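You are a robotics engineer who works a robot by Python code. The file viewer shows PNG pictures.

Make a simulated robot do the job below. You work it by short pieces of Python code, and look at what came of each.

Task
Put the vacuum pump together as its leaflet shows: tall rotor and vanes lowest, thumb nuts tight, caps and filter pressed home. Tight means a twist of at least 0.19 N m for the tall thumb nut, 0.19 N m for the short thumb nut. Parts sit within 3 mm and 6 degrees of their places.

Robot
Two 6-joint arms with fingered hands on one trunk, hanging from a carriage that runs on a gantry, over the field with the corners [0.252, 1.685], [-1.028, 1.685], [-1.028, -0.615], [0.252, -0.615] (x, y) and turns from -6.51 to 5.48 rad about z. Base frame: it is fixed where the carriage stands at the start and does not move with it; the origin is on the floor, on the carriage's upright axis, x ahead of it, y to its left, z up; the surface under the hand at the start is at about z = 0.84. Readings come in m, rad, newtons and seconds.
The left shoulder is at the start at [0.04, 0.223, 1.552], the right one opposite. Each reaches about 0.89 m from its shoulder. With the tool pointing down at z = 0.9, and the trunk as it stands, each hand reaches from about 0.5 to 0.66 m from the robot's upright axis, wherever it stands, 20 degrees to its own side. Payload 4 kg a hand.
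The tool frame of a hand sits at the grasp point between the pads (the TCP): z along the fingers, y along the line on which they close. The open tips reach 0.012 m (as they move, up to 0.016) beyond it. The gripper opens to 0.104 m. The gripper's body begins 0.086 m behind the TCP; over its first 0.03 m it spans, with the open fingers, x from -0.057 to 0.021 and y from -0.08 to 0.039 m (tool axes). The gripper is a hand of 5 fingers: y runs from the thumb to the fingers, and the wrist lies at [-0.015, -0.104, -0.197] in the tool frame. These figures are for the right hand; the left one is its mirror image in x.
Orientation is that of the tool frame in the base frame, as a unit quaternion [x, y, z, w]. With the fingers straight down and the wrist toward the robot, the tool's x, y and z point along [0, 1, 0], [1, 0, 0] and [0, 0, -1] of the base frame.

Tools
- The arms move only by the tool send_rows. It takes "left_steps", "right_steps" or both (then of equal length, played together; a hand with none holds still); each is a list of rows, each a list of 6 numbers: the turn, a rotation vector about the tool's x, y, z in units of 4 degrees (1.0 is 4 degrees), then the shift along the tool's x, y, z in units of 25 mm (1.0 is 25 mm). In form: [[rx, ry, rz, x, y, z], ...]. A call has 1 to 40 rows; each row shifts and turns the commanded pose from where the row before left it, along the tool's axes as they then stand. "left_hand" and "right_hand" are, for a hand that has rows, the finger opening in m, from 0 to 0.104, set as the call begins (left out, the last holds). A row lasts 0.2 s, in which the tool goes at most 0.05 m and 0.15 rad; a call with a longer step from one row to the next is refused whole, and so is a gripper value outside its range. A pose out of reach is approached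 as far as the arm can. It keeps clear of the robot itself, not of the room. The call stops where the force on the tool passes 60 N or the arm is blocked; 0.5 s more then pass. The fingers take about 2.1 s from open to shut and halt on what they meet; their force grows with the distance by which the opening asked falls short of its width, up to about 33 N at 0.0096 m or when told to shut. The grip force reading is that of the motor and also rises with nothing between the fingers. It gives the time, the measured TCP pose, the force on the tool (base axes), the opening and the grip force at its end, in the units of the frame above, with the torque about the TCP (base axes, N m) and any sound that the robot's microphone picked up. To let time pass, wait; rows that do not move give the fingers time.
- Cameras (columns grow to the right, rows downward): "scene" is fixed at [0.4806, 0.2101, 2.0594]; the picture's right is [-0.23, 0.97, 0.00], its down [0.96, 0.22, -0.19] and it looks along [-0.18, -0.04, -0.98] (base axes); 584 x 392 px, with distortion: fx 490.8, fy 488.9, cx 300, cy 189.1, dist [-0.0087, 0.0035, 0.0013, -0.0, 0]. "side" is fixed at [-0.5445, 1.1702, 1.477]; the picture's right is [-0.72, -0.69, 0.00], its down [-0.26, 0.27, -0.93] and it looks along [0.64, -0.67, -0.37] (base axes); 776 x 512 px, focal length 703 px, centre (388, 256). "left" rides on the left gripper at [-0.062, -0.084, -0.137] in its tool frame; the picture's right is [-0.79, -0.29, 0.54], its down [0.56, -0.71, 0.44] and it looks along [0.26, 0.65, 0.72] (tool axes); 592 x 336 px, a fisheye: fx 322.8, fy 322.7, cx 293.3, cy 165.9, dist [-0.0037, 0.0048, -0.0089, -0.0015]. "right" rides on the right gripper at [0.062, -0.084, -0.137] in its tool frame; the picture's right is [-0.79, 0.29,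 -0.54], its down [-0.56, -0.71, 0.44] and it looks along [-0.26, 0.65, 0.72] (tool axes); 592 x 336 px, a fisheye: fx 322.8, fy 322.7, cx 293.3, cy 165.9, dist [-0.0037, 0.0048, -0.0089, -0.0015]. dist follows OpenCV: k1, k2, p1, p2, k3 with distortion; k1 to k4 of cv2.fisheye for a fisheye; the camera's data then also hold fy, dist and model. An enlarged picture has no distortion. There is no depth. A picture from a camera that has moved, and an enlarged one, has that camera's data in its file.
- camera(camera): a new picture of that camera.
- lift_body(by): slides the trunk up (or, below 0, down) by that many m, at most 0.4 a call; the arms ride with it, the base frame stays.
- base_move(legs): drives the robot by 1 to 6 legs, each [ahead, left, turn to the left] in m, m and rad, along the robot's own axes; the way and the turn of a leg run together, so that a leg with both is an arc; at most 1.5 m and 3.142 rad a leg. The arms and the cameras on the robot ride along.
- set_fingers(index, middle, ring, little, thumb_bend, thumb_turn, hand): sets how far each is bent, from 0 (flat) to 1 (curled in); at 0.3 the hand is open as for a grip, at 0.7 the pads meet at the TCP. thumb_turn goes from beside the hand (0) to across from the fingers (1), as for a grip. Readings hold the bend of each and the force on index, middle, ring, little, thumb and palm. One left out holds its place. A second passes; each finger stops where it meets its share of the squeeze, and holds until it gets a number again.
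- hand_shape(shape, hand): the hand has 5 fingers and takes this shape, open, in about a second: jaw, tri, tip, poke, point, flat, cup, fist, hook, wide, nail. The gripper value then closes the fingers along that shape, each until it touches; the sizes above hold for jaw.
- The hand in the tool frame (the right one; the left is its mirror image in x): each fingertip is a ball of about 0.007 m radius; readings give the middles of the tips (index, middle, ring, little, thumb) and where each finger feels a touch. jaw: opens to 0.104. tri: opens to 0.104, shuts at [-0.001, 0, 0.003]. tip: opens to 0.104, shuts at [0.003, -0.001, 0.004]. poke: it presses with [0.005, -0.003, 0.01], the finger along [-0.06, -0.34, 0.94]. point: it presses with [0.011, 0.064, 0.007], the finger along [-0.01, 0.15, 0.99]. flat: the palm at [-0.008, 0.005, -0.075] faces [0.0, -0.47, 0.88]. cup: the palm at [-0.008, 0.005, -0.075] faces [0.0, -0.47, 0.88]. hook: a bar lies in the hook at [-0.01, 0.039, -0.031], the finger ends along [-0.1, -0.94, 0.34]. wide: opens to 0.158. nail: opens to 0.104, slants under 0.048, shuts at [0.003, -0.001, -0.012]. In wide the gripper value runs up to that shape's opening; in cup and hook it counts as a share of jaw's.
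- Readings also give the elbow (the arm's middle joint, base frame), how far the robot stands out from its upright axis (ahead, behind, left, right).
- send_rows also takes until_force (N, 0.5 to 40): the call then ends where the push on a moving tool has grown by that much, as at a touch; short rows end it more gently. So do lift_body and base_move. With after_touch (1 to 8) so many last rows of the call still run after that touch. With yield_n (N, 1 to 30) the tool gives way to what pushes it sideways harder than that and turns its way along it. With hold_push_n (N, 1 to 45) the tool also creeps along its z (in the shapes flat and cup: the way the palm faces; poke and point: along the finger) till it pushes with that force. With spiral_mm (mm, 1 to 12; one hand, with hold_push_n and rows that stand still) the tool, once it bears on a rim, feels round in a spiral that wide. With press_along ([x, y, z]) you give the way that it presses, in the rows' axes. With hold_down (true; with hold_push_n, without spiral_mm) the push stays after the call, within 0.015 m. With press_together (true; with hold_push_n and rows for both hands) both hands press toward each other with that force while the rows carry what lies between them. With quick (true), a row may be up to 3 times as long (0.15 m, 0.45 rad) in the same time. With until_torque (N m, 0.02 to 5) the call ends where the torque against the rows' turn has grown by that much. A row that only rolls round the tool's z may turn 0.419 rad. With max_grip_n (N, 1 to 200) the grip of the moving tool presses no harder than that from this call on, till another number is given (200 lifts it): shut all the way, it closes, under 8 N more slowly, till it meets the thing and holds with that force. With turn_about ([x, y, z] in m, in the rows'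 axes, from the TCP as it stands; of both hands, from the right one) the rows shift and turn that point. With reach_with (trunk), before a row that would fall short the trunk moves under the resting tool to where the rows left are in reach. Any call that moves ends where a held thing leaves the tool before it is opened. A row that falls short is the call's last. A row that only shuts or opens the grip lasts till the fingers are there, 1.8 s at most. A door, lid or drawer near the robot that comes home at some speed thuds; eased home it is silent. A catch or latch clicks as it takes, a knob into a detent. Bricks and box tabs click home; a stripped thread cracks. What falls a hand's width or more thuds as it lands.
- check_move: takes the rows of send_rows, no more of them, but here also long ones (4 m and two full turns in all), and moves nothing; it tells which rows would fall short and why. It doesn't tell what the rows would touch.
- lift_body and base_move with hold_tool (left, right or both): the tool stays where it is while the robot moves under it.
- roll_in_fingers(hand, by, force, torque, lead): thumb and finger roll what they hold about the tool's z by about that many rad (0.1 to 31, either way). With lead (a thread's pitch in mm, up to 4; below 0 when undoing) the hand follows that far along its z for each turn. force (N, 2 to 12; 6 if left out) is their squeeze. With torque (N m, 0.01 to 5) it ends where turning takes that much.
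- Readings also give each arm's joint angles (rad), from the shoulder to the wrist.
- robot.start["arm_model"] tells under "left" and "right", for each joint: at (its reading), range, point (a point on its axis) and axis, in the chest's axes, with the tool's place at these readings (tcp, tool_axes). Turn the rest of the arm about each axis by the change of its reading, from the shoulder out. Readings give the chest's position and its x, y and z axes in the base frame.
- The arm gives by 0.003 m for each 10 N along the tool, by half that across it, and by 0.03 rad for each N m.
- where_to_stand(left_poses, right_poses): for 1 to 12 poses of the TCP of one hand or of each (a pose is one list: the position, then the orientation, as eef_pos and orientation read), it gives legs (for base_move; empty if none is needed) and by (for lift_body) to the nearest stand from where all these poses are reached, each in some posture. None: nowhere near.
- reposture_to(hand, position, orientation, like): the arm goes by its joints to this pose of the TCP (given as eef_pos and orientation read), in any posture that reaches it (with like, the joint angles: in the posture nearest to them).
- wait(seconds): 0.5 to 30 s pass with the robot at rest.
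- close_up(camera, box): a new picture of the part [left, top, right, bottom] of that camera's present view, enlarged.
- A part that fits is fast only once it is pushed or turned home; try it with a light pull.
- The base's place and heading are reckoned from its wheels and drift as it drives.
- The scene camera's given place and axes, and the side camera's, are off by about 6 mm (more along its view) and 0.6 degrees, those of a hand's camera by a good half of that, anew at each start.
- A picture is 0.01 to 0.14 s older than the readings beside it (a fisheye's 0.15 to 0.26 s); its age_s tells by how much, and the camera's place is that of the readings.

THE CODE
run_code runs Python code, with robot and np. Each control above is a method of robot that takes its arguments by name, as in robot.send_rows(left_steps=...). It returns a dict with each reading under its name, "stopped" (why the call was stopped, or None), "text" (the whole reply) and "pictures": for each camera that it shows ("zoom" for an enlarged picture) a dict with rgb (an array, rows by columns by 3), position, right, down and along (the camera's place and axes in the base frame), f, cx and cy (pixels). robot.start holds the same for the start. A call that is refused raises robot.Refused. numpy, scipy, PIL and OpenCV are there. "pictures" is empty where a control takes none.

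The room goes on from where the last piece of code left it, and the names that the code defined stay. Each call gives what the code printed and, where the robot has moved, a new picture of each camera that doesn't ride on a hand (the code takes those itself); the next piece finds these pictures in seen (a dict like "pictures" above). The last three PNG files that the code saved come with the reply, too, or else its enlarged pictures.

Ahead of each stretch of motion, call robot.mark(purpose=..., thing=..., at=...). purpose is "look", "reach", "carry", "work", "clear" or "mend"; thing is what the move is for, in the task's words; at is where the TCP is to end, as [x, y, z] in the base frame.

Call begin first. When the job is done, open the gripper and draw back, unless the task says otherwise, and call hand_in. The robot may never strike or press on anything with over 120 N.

Request:
begin()

```text
The code runs in /workdir/runs/start0.
t: 0.0
left_eef_pos: [0.3917, 0.3807, 1.1902]
left_orientation: [0.707, 0.707, -0.001, 0.0]
left_wrist_force: [-0.2, -0.3, -0.2]
left_moment: [-0.04, 0.01, 0.01]
left_width: 0.1038
left_finger_force: 0.0
left_shape: jaw
left_bend: [0.3, 0.3, 0.3, 0.3, 0.3, 0.98]
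left_finger forces: [0.0, 0.0, 0.0, 0.0, 0.0, 0.1]
left_fingertips: [[-0.0112, 0.0582, 0.0031], [0.0098, 0.059, 0.0044], [0.0315, 0.0594, 0.0004], [0.0549, 0.0546, -0.0186], [0.0004, -0.0597, 0.0016]]
left_joint angles: [-0.412, 0.955, 0.0, 2.339, 0.461, -1.127, 0.679]
left_elbow: [-0.0093, 0.5032, 1.3569]
right_eef_pos: [0.2846, -0.3123, 1.1162]
right_orientation: [0.707, 0.707, 0.0, -0.001]
right_wrist_force: [-0.4, 0.1, -0.1]
right_moment: [0.01, 0.0, 0.0]
right_width: 0.1036
right_finger_force: 0.1
right_shape: jaw
right_bend: [0.3, 0.3, 0.3, 0.3, 0.3, 0.98]
right_finger forces: [0.0, 0.1, 0.0, 0.0, 0.0, 0.0]
right_fingertips: [[0.0109, 0.058, 0.0032], [-0.0095, 0.0587, 0.0035], [-0.0306, 0.0593, 0.0001], [-0.0553, 0.0546, -0.0191], [0.0001, -0.0596, 0.0017]]
right_joint angles: [-0.667, 0.356, 0.0, 2.445, 0.099, -1.119, 0.302]
right_elbow: [-0.1345, -0.342, 1.2822]
trunk travel left (down, up): [-0.725, 0.075]
robot x, y, heading: [-0.0023, 0.0039, 0.001]
stands out: [0.468, 0.206, 0.586, 0.41]
chest position: [-0.0005, -0.0001, 1.5518]
chest axes: [[1.0, 0.0, 0.0], [0.0, 1.0, 0.0], [0.0, 0.0, 1.0]]
at 0 s; pictures: scene, side
```

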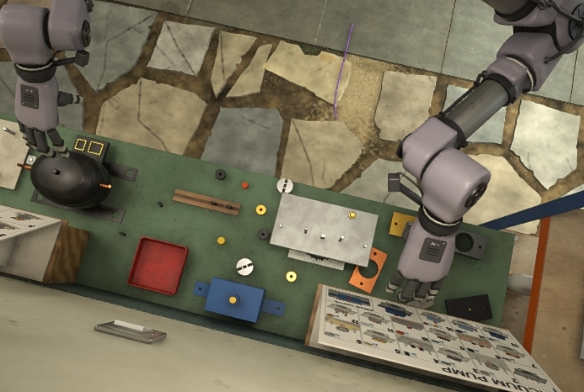

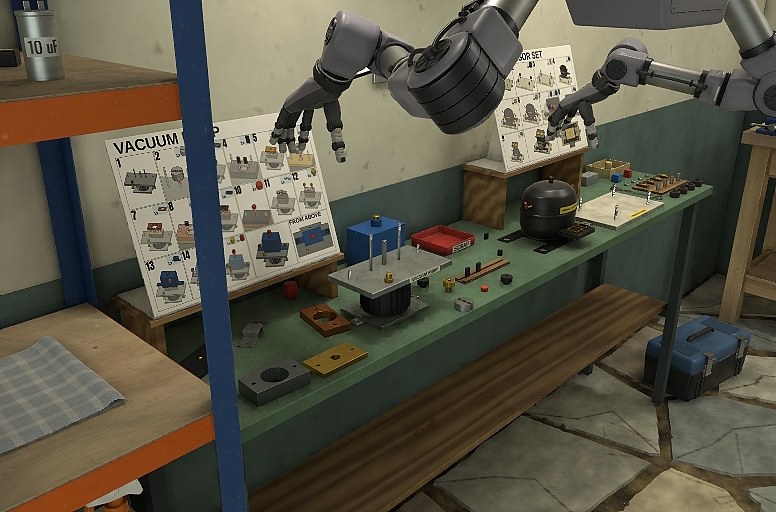

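```python
import os, json
from PIL import Image
print(os.getcwd())
print(robot.start.keys())
def save(p,name,scale=1):
    im=Image.fromarray(np.asarray(p['rgb']).astype(np.uint8))
    if scale!=1: im=im.resize((int(im.width*scale),int(im.height*scale)),Image.LANCZOS)
    im.save(name)
r=robot.close_up(camera='side',box=[100,110,350,320])
print(r['text'])
p=r['pictures']['zoom']; print(p['rgb'].shape,{k:v for k,v in p.items() if k!='rgb'})
save(p,'a.png')
r=robot.close_up(camera='scene',box=[300,270,560,392])
save(r['pictures']['zoom'],'b.png')
r=robot.close_up(camera='scene',box=[150,150,510,340])
save(r['pictures']['zoom'],'c.png')
print(robot.start['arm_model'])
```

```text
/workdir/runs/start0
dict_keys(['stopped', 'text', 't', 'left_eef_pos', 'left_orientation', 'left_wrist_force', 'left_moment', 'left_width', 'left_finger_force', 'left_shape', 'left_bend', 'left_finger forces', 'left_fingertips', 'left_joint angles', 'left_elbow', 'right_eef_pos', 'right_orientation', 'right_wrist_force', 'right_moment', 'right_width', 'right_finger_force', 'right_shape', 'right_bend', 'right_finger forces', 'right_fingertips', 'right_joint angles', 'right_elbow', 'trunk travel left (down, up)', 'robot x, y, heading', 'stands out', 'chest position', 'chest axes', 'pictures', 'arm_model'])
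2.44 times; it has an f, cx and cy of its own
(512, 776, 3) {'position': array([-0.5445,  1.1702,  1.477 ]), 'right': array([-0.7193, -0.6947,  0.    ]), 'down': array([-0.2585,  0.2676, -0.9282]), 'along': array([ 0.6448, -0.6677, -0.372 ]), 'f': 1714.8, 'cx': 785.4, 'cy': 356.0, 'age_s': 0.07}
{'left': {'at': [-0.41103, 0.95539, 0.0, 2.33874, 0.46059, -1.12713, 0.67893], 'range': [[-1.15192, 2.96706], [-0.40143, 2.56563], [0.0, 0.0], [0.03491, 2.51327], [-2.86234, 2.86234], [-2.00713, 2.00713], [-3.00197, 3.00197]], 'point': [[0.04, 0.1524, 0.0], [0.04, 0.223, 0.0], [0.0162, 0.3073, -0.0546], [-0.0116, 0.504, -0.1942], [0.0836, 0.4657, -0.2062], [0.2872, 0.3953, -0.1657], [0.3203, 0.3953, -0.2097]], 'axis': [[0.0, -1.0, 0.0], [0.9167, 0.0, -0.3996], [0.0, 0.0, 0.0], [-0.3263, -0.5773, -0.7485], [-0.8197, 0.5672, -0.0801], [-0.5016, -0.7782, -0.3779], [-0.6018, 0.0, 0.7987]], 'slides': [False, False, False, False, False, False, False], 'tcp': [0.3916, 0.3803, -0.363], 'tool_axes': [[0.0001, 1.0, 0.0], [1.0, -0.0001, -0.0001], [-0.0001, 0.0, -1.0]]}, 'right': {'at': [-0.66689, 0.35675, 0.0, 2.44556, 0.09931, -1.11911, 0.30229], 'range': [[-1.15192, 2.96706], [-0.40143, 2.56563], [0.0, 0.0], [0.03491, 2.51327], [-2.86234, 2.86234], [-2.00713, 2.00713], [-3.00197, 3.00197]], 'point': [[0.04, -0.1523, 0.0], [0.04, -0.223, 0.0], [-0.0198, -0.259, -0.076], [-0.1357, -0.3432, -0.2721], [-0.0349, -0.3235, -0.2841], [0.1792, -0.3269, -0.2375], [0.2123, -0.3269, -0.2814]], 'axis': [[0.0, -1.0, 0.0], [-0.7857, 0.0, 0.6186], [0.0, 0.0, 0.0], [0.216, -0.937, 0.2744], [0.9486, 0.268, 0.1684], [0.2379, -0.9546, 0.1792], [0.6018, 0.0001, -0.7986]], 'slides': [False, False, False, False, False, False, False], 'tcp': [0.2836, -0.3119, -0.4347], 'tool_axes': [[-0.0002, 1.0, 0.0], [1.0, 0.0002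, 0.0], [0.0, 0.0, -1.0]]}}
at 0 s; pictures: a.png, b.png, c.png
```

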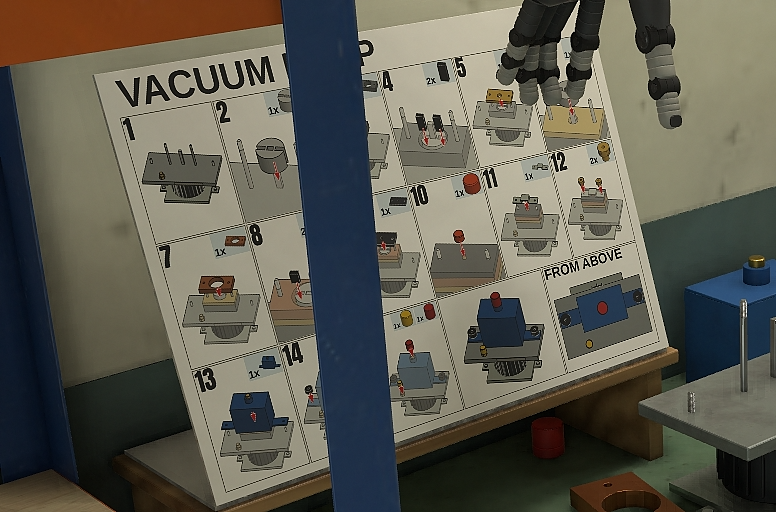

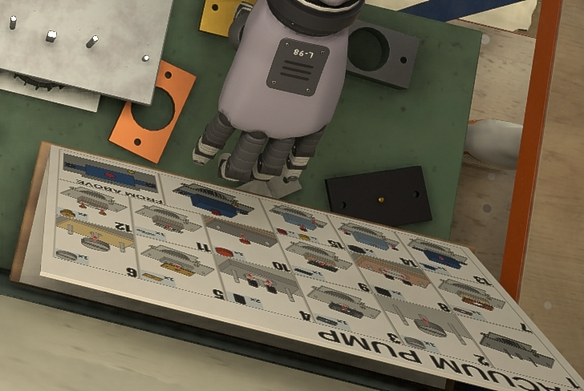

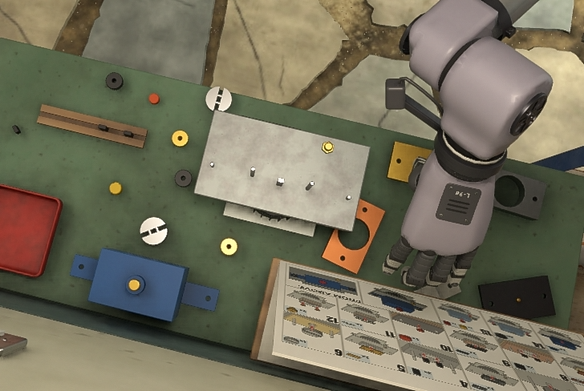

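```python
r=robot.camera(camera='left'); pl=r['pictures']['left']; save(pl,'a.png',2)
print({k:v for k,v in pl.items() if k!='rgb'})
r=robot.camera(camera='right'); pr=r['pictures']['right']; save(pr,'b.png',2)
```

```text
{'position': array([0.3083, 0.3179, 1.3268]), 'right': array([-0.2889, -0.7885, -0.5428]), 'down': array([-0.7072,  0.558 , -0.4341]), 'along': array([ 0.6452,  0.2585, -0.719 ]), 'f': 322.8, 'cx': 293.3, 'cy': 165.9, 'fy': 322.7, 'dist': array([-0.0037,  0.0048, -0.0089, -0.0015]), 'model': 'fisheye', 'age_s': 0.239}
at 0 s; pictures: a.png, b.png
```

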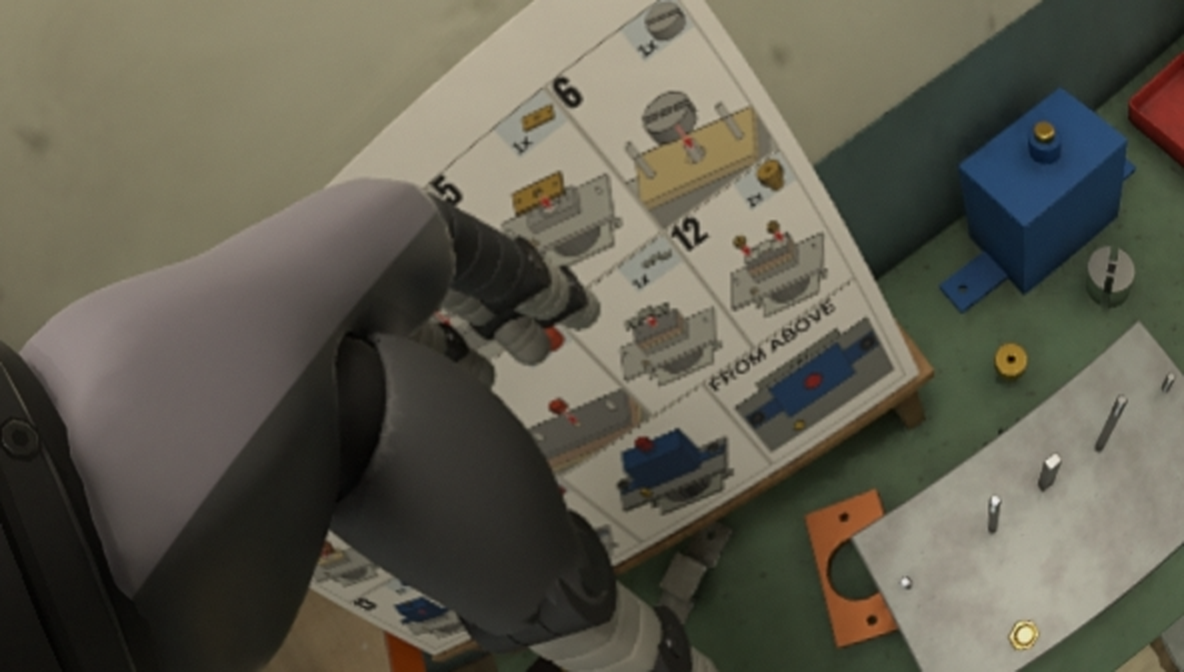

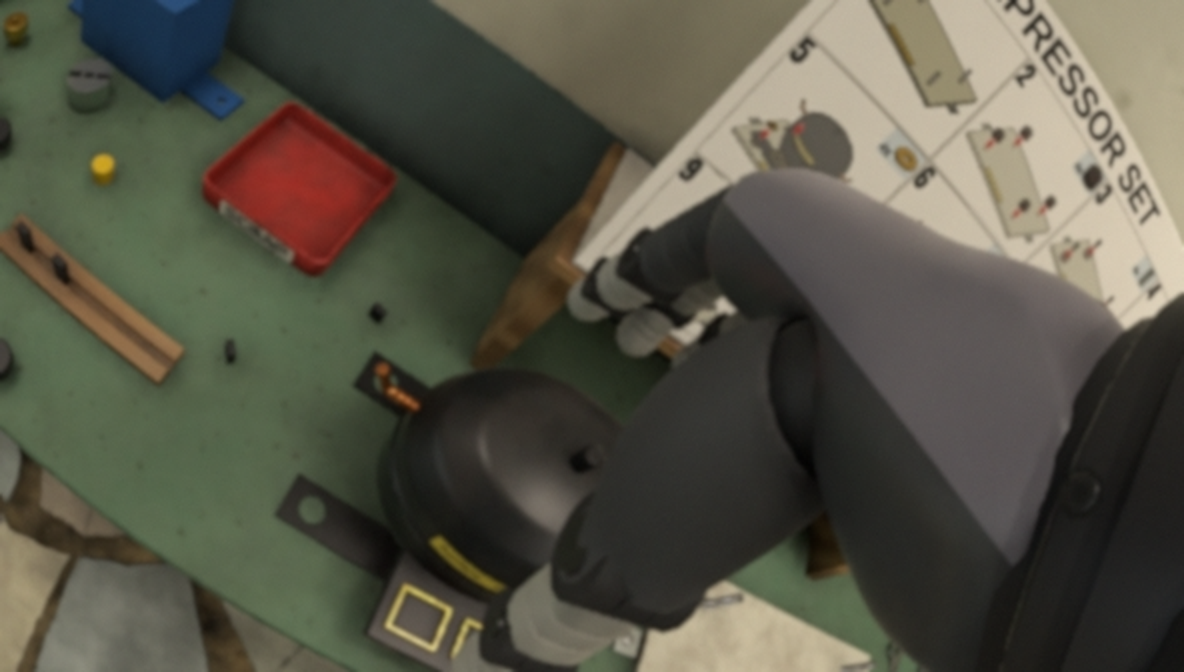

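```python
def zoom(cam,box,name=None,scale=1):
    r=robot.close_up(camera=cam,box=[int(b) for b in box]); p=r['pictures']['zoom']
    if name: save(p,name,scale)
    return p
zoom('side',[105,135,235,221],'a.png',1.5)
zoom('side',[210,120,340,206],'b.png',1.5)
zoom('side',[115,190,245,276],'c.png',1.5)
```

```text
at 0 s; pictures: a.png, b.png, c.png
```

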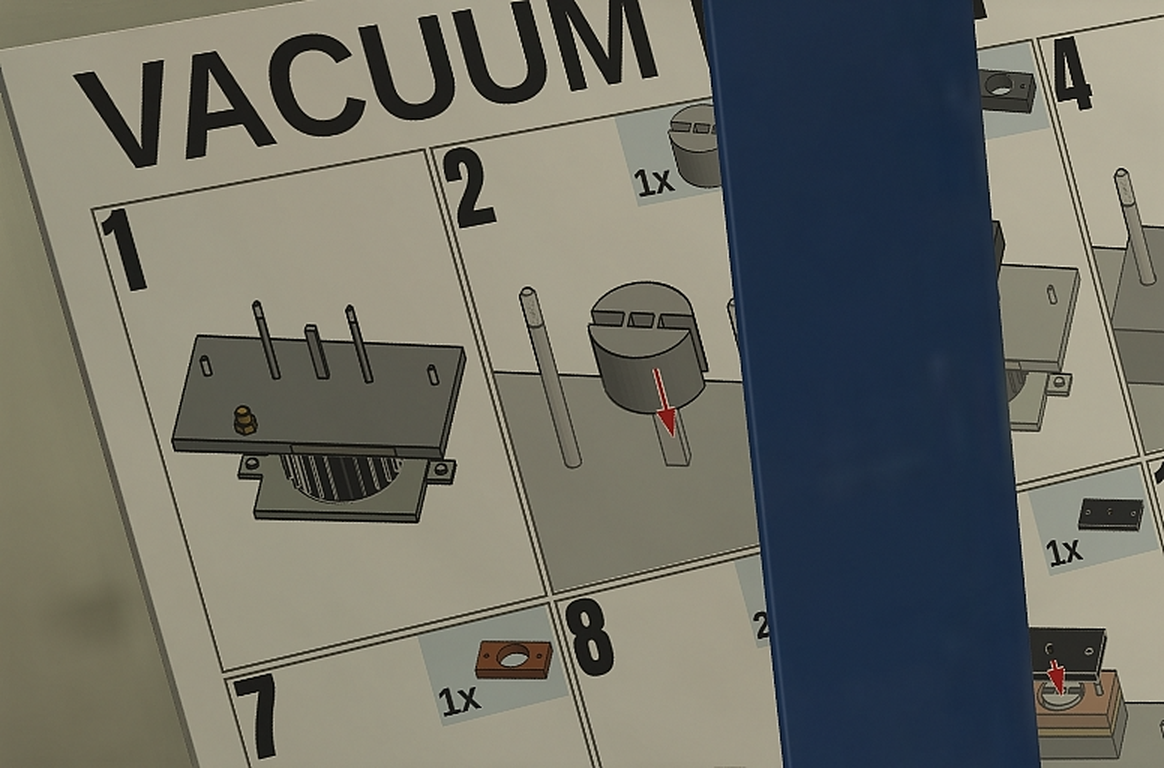

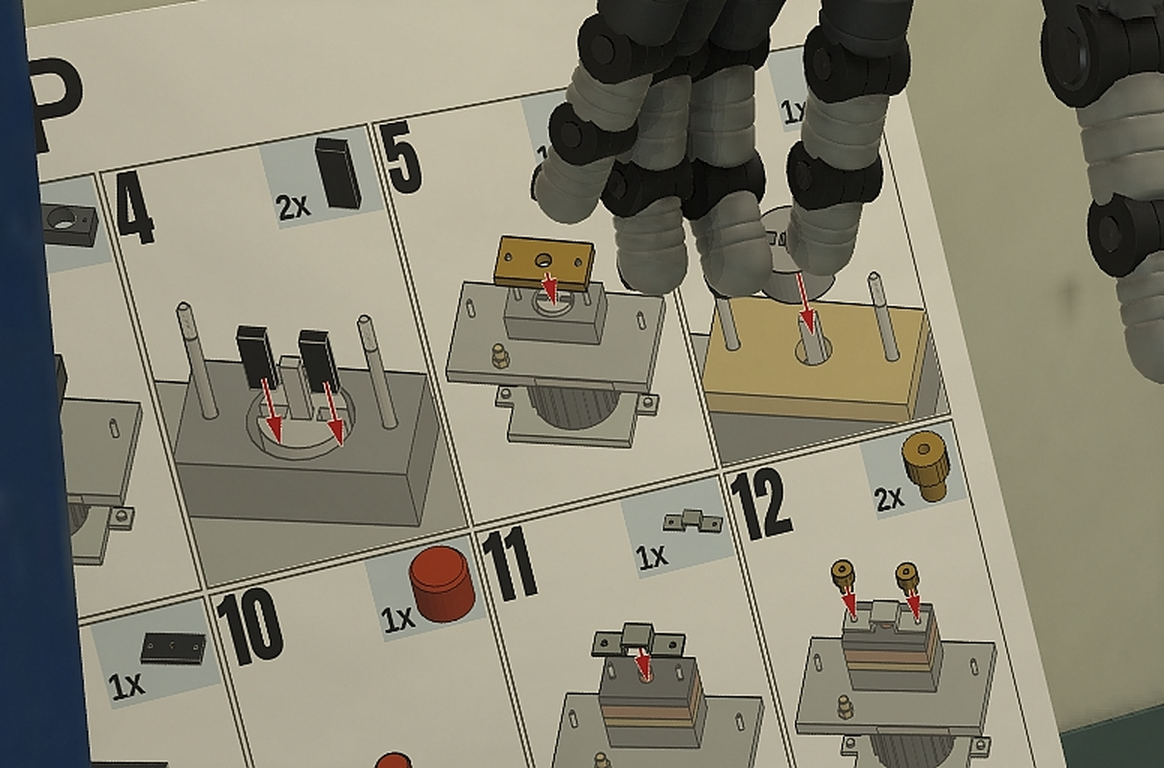

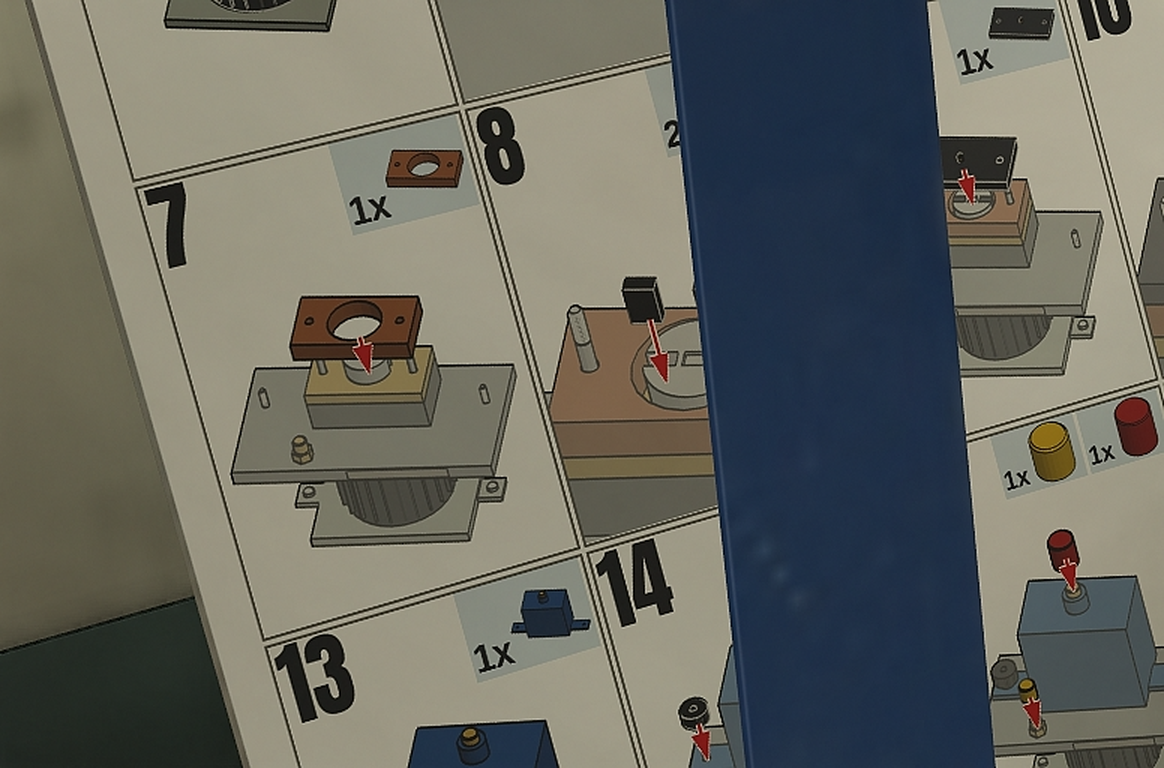

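```python
zoom('side',[210,165,340,251],'a.png',1.5)
zoom('side',[125,235,255,321],'b.png',1.5)
zoom('side',[215,205,345,291],'c.png',1.5)
```

```text
at 0 s; pictures: a.png, b.png, c.png
```

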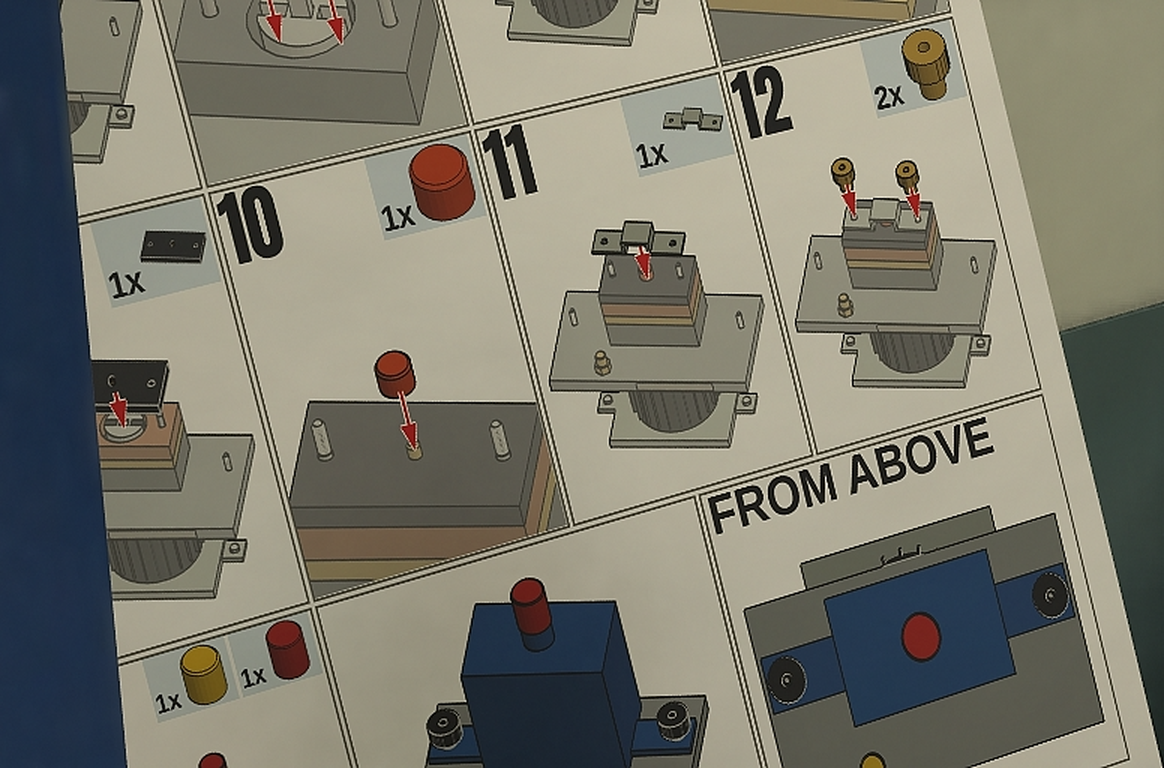

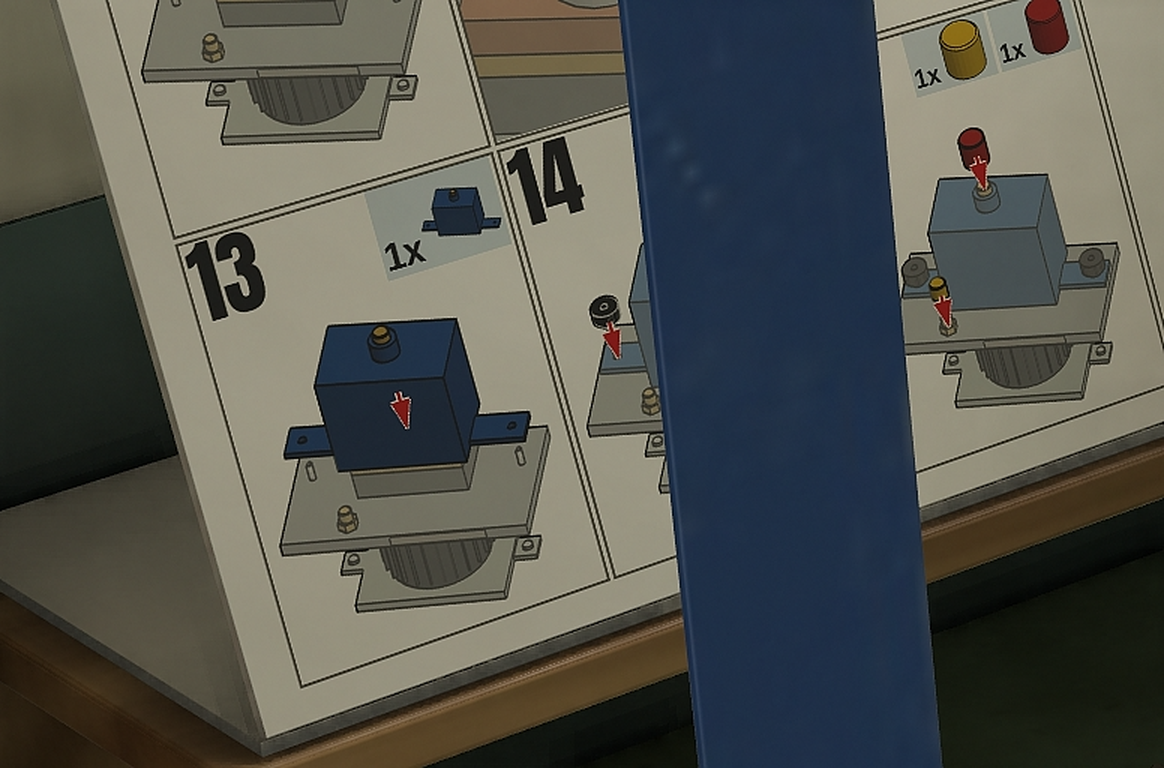

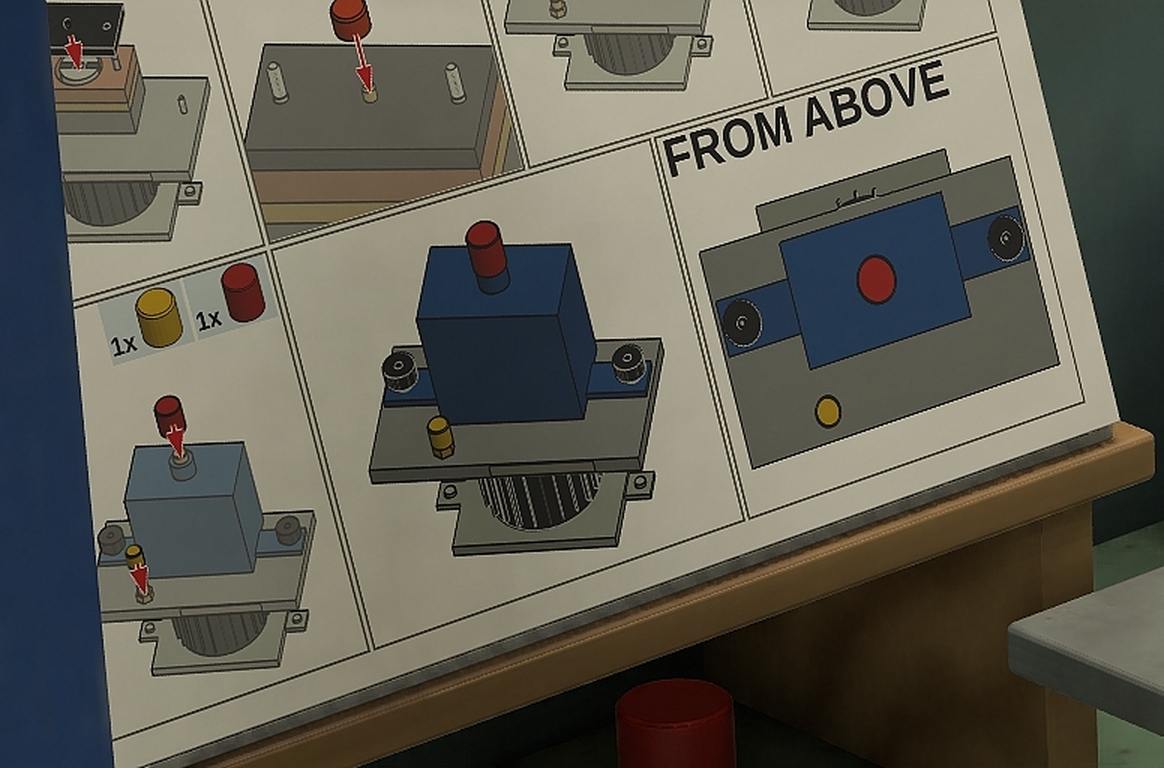

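```python
def zrot(box,name,sx=2,sy=3):
    p=zoom('scene',box)
    im=Image.fromarray(p['rgb']).rotate(180); im=im.resize((int(im.width*sx),int(im.height*sy)),Image.LANCZOS); im.save(name)
zrot([400,325,497,390],'a.png')
zrot([430,315,527,380],'b.png')
zrot([370,300,467,365],'c.png')
```

```text
at 0 s; pictures: a.png, b.png, c.png
```

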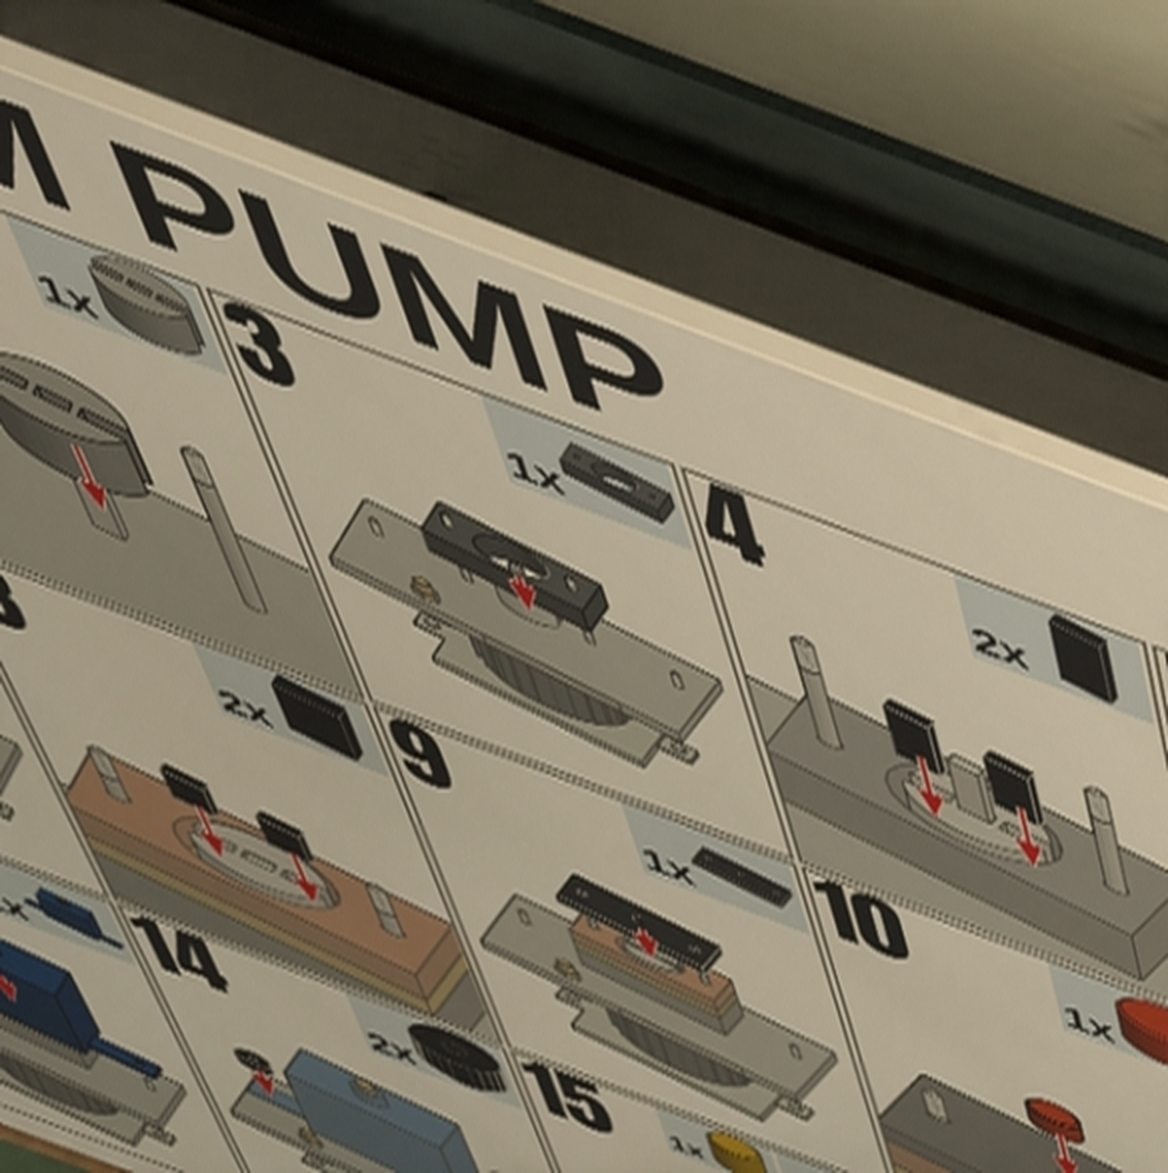

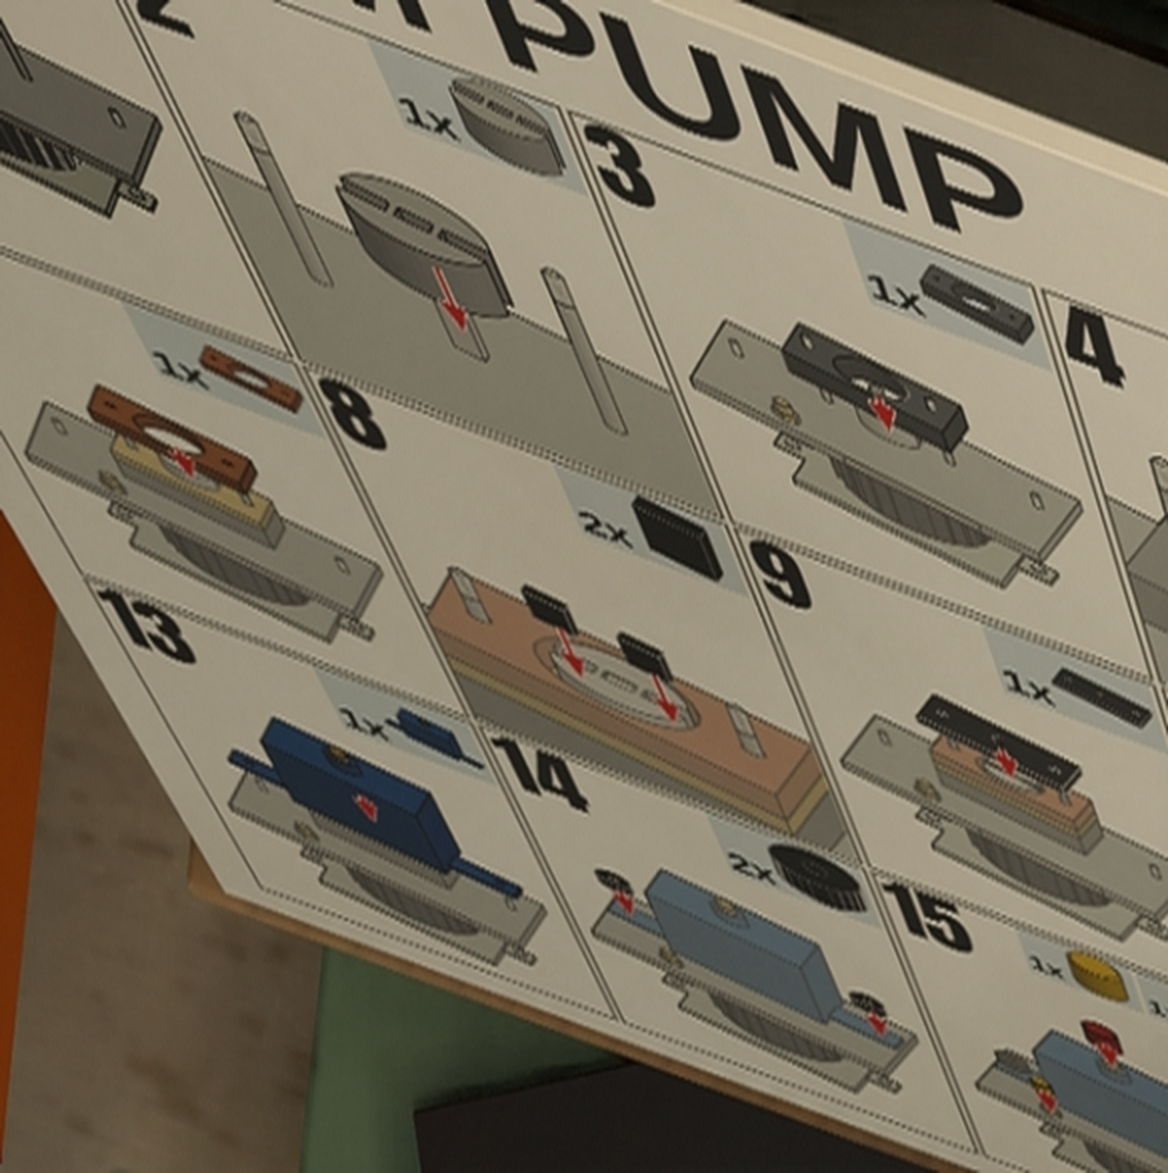

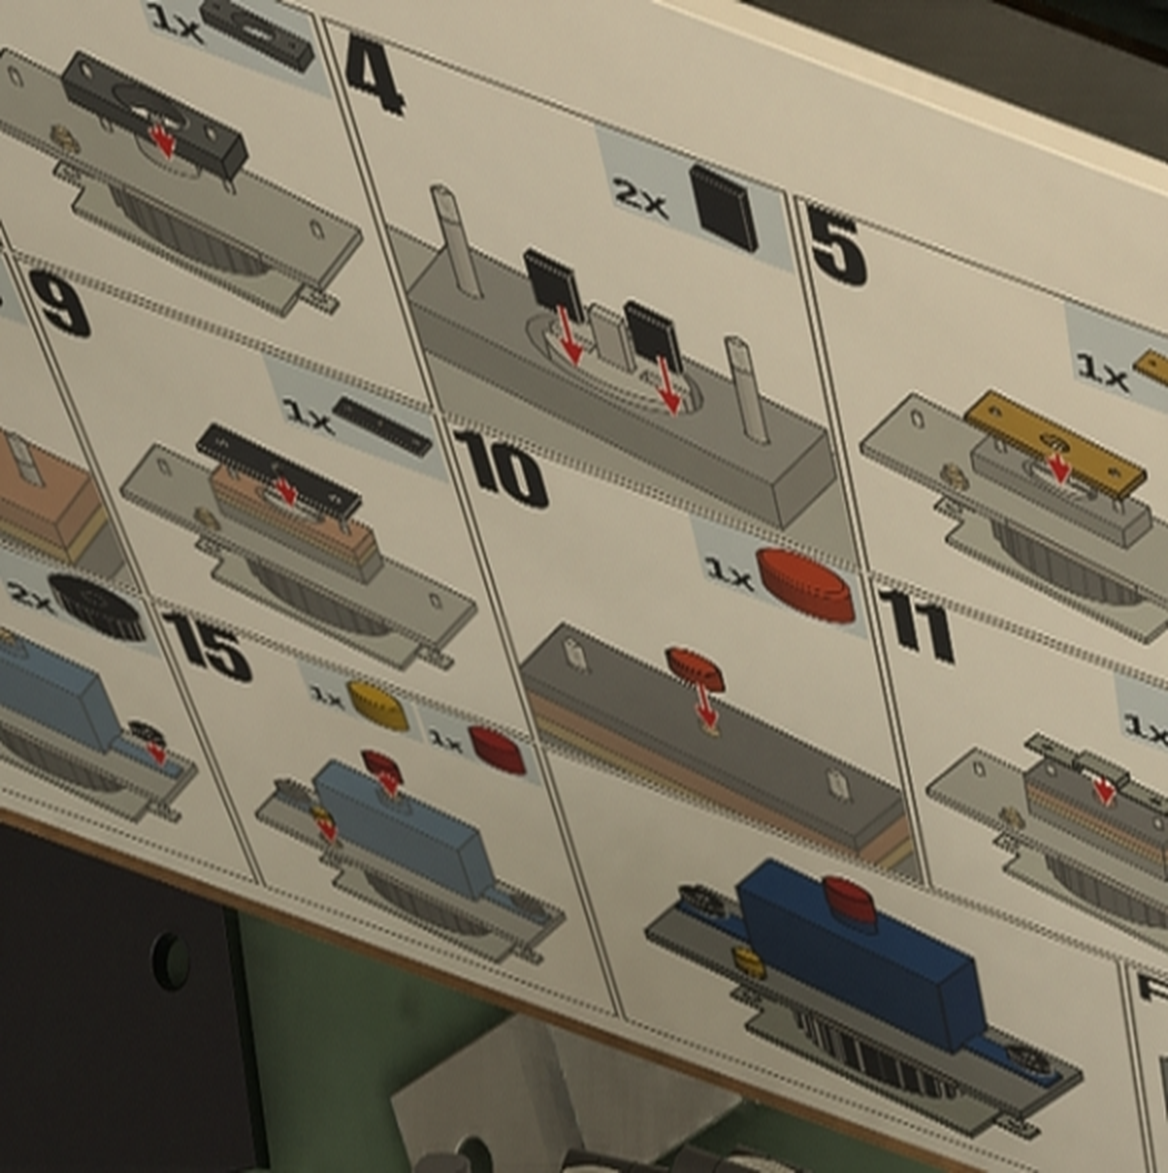

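```python
Z={}
Z['s1']=zoom('side',[325,205,455,291],'a.png',1.5)
Z['s2']=zoom('side',[405,235,535,321],'b.png',1.5)
Z['s3']=zoom('side',[225,275,375,410],'c.png',1.5)
```

```text
at 0 s; pictures: a.png, b.png, c.png
```

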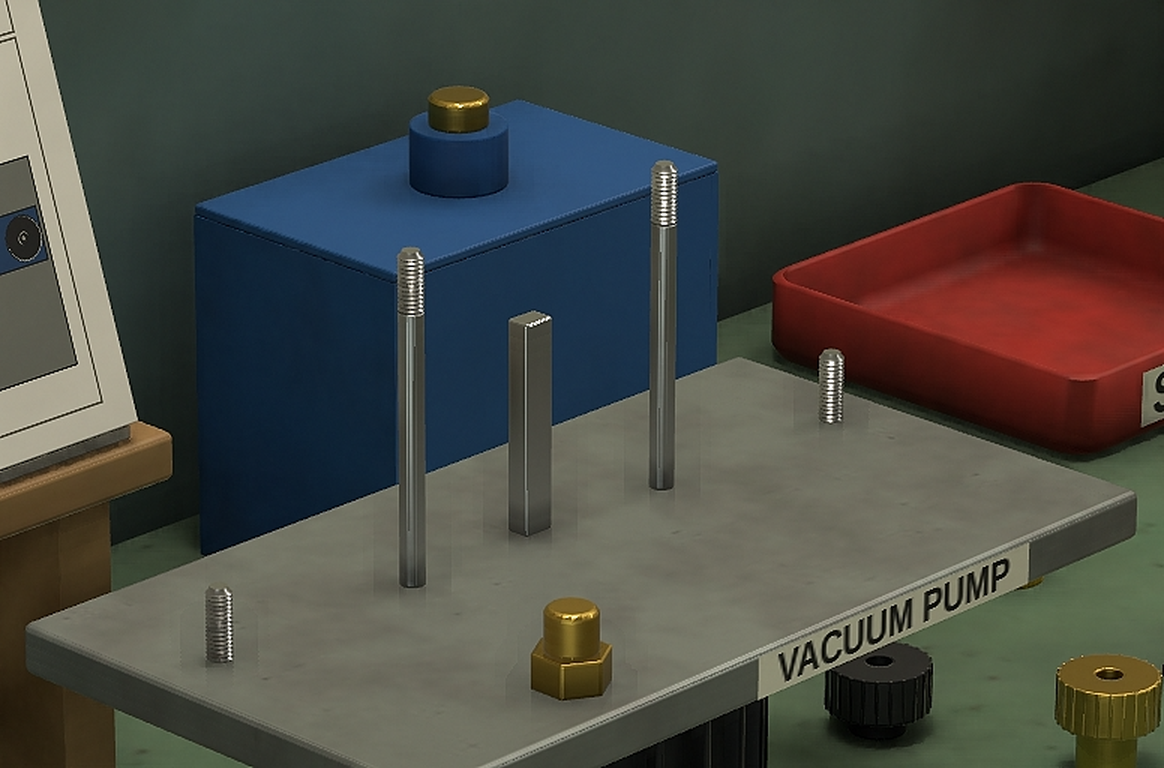

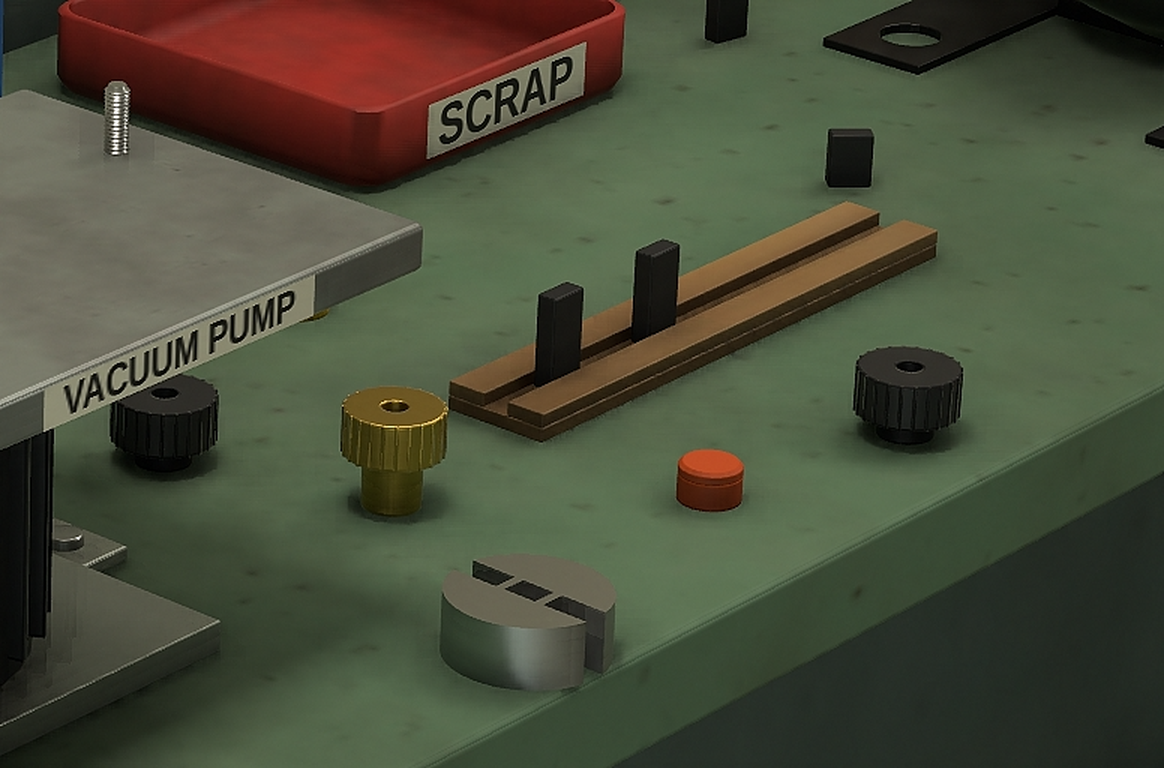

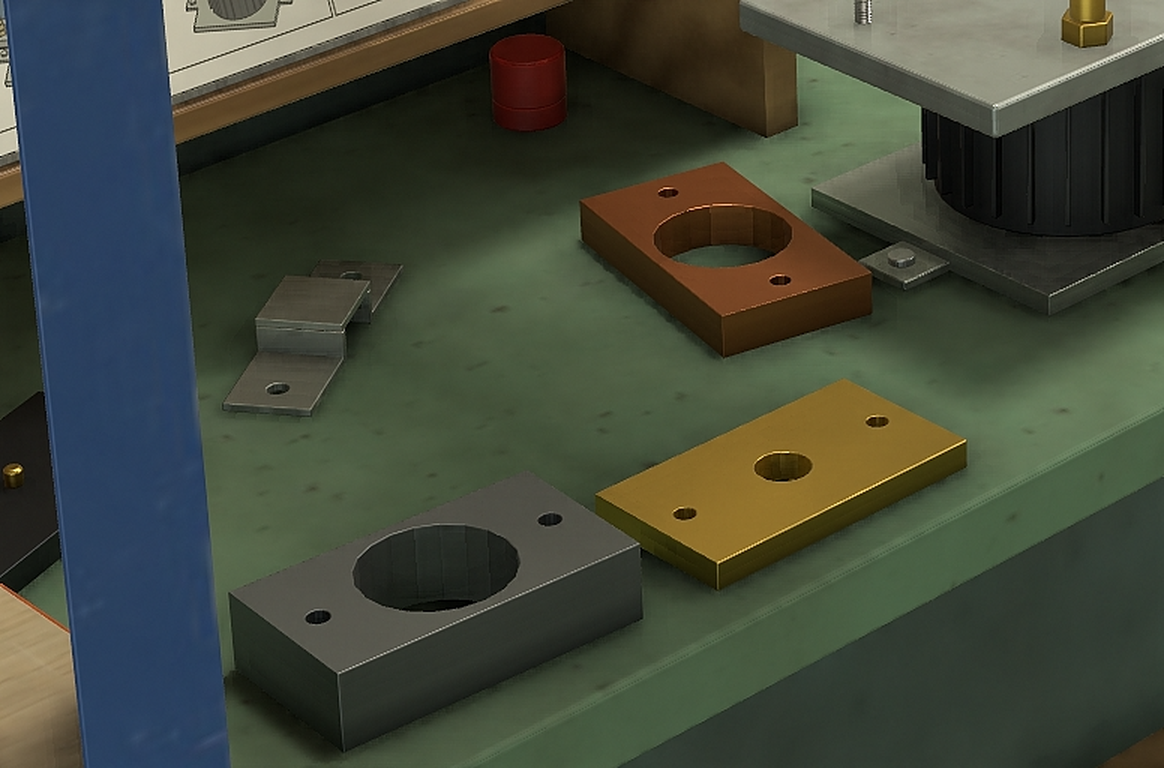

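```python
Z['c1']=zoom('scene',[270,190,385,267],'a.png',2)
Z['c2']=zoom('scene',[200,160,300,227],'b.png',2)
Z['c3']=zoom('scene',[205,220,305,287],'c.png',2)
```

```text
at 0 s; pictures: a.png, b.png, c.png
```

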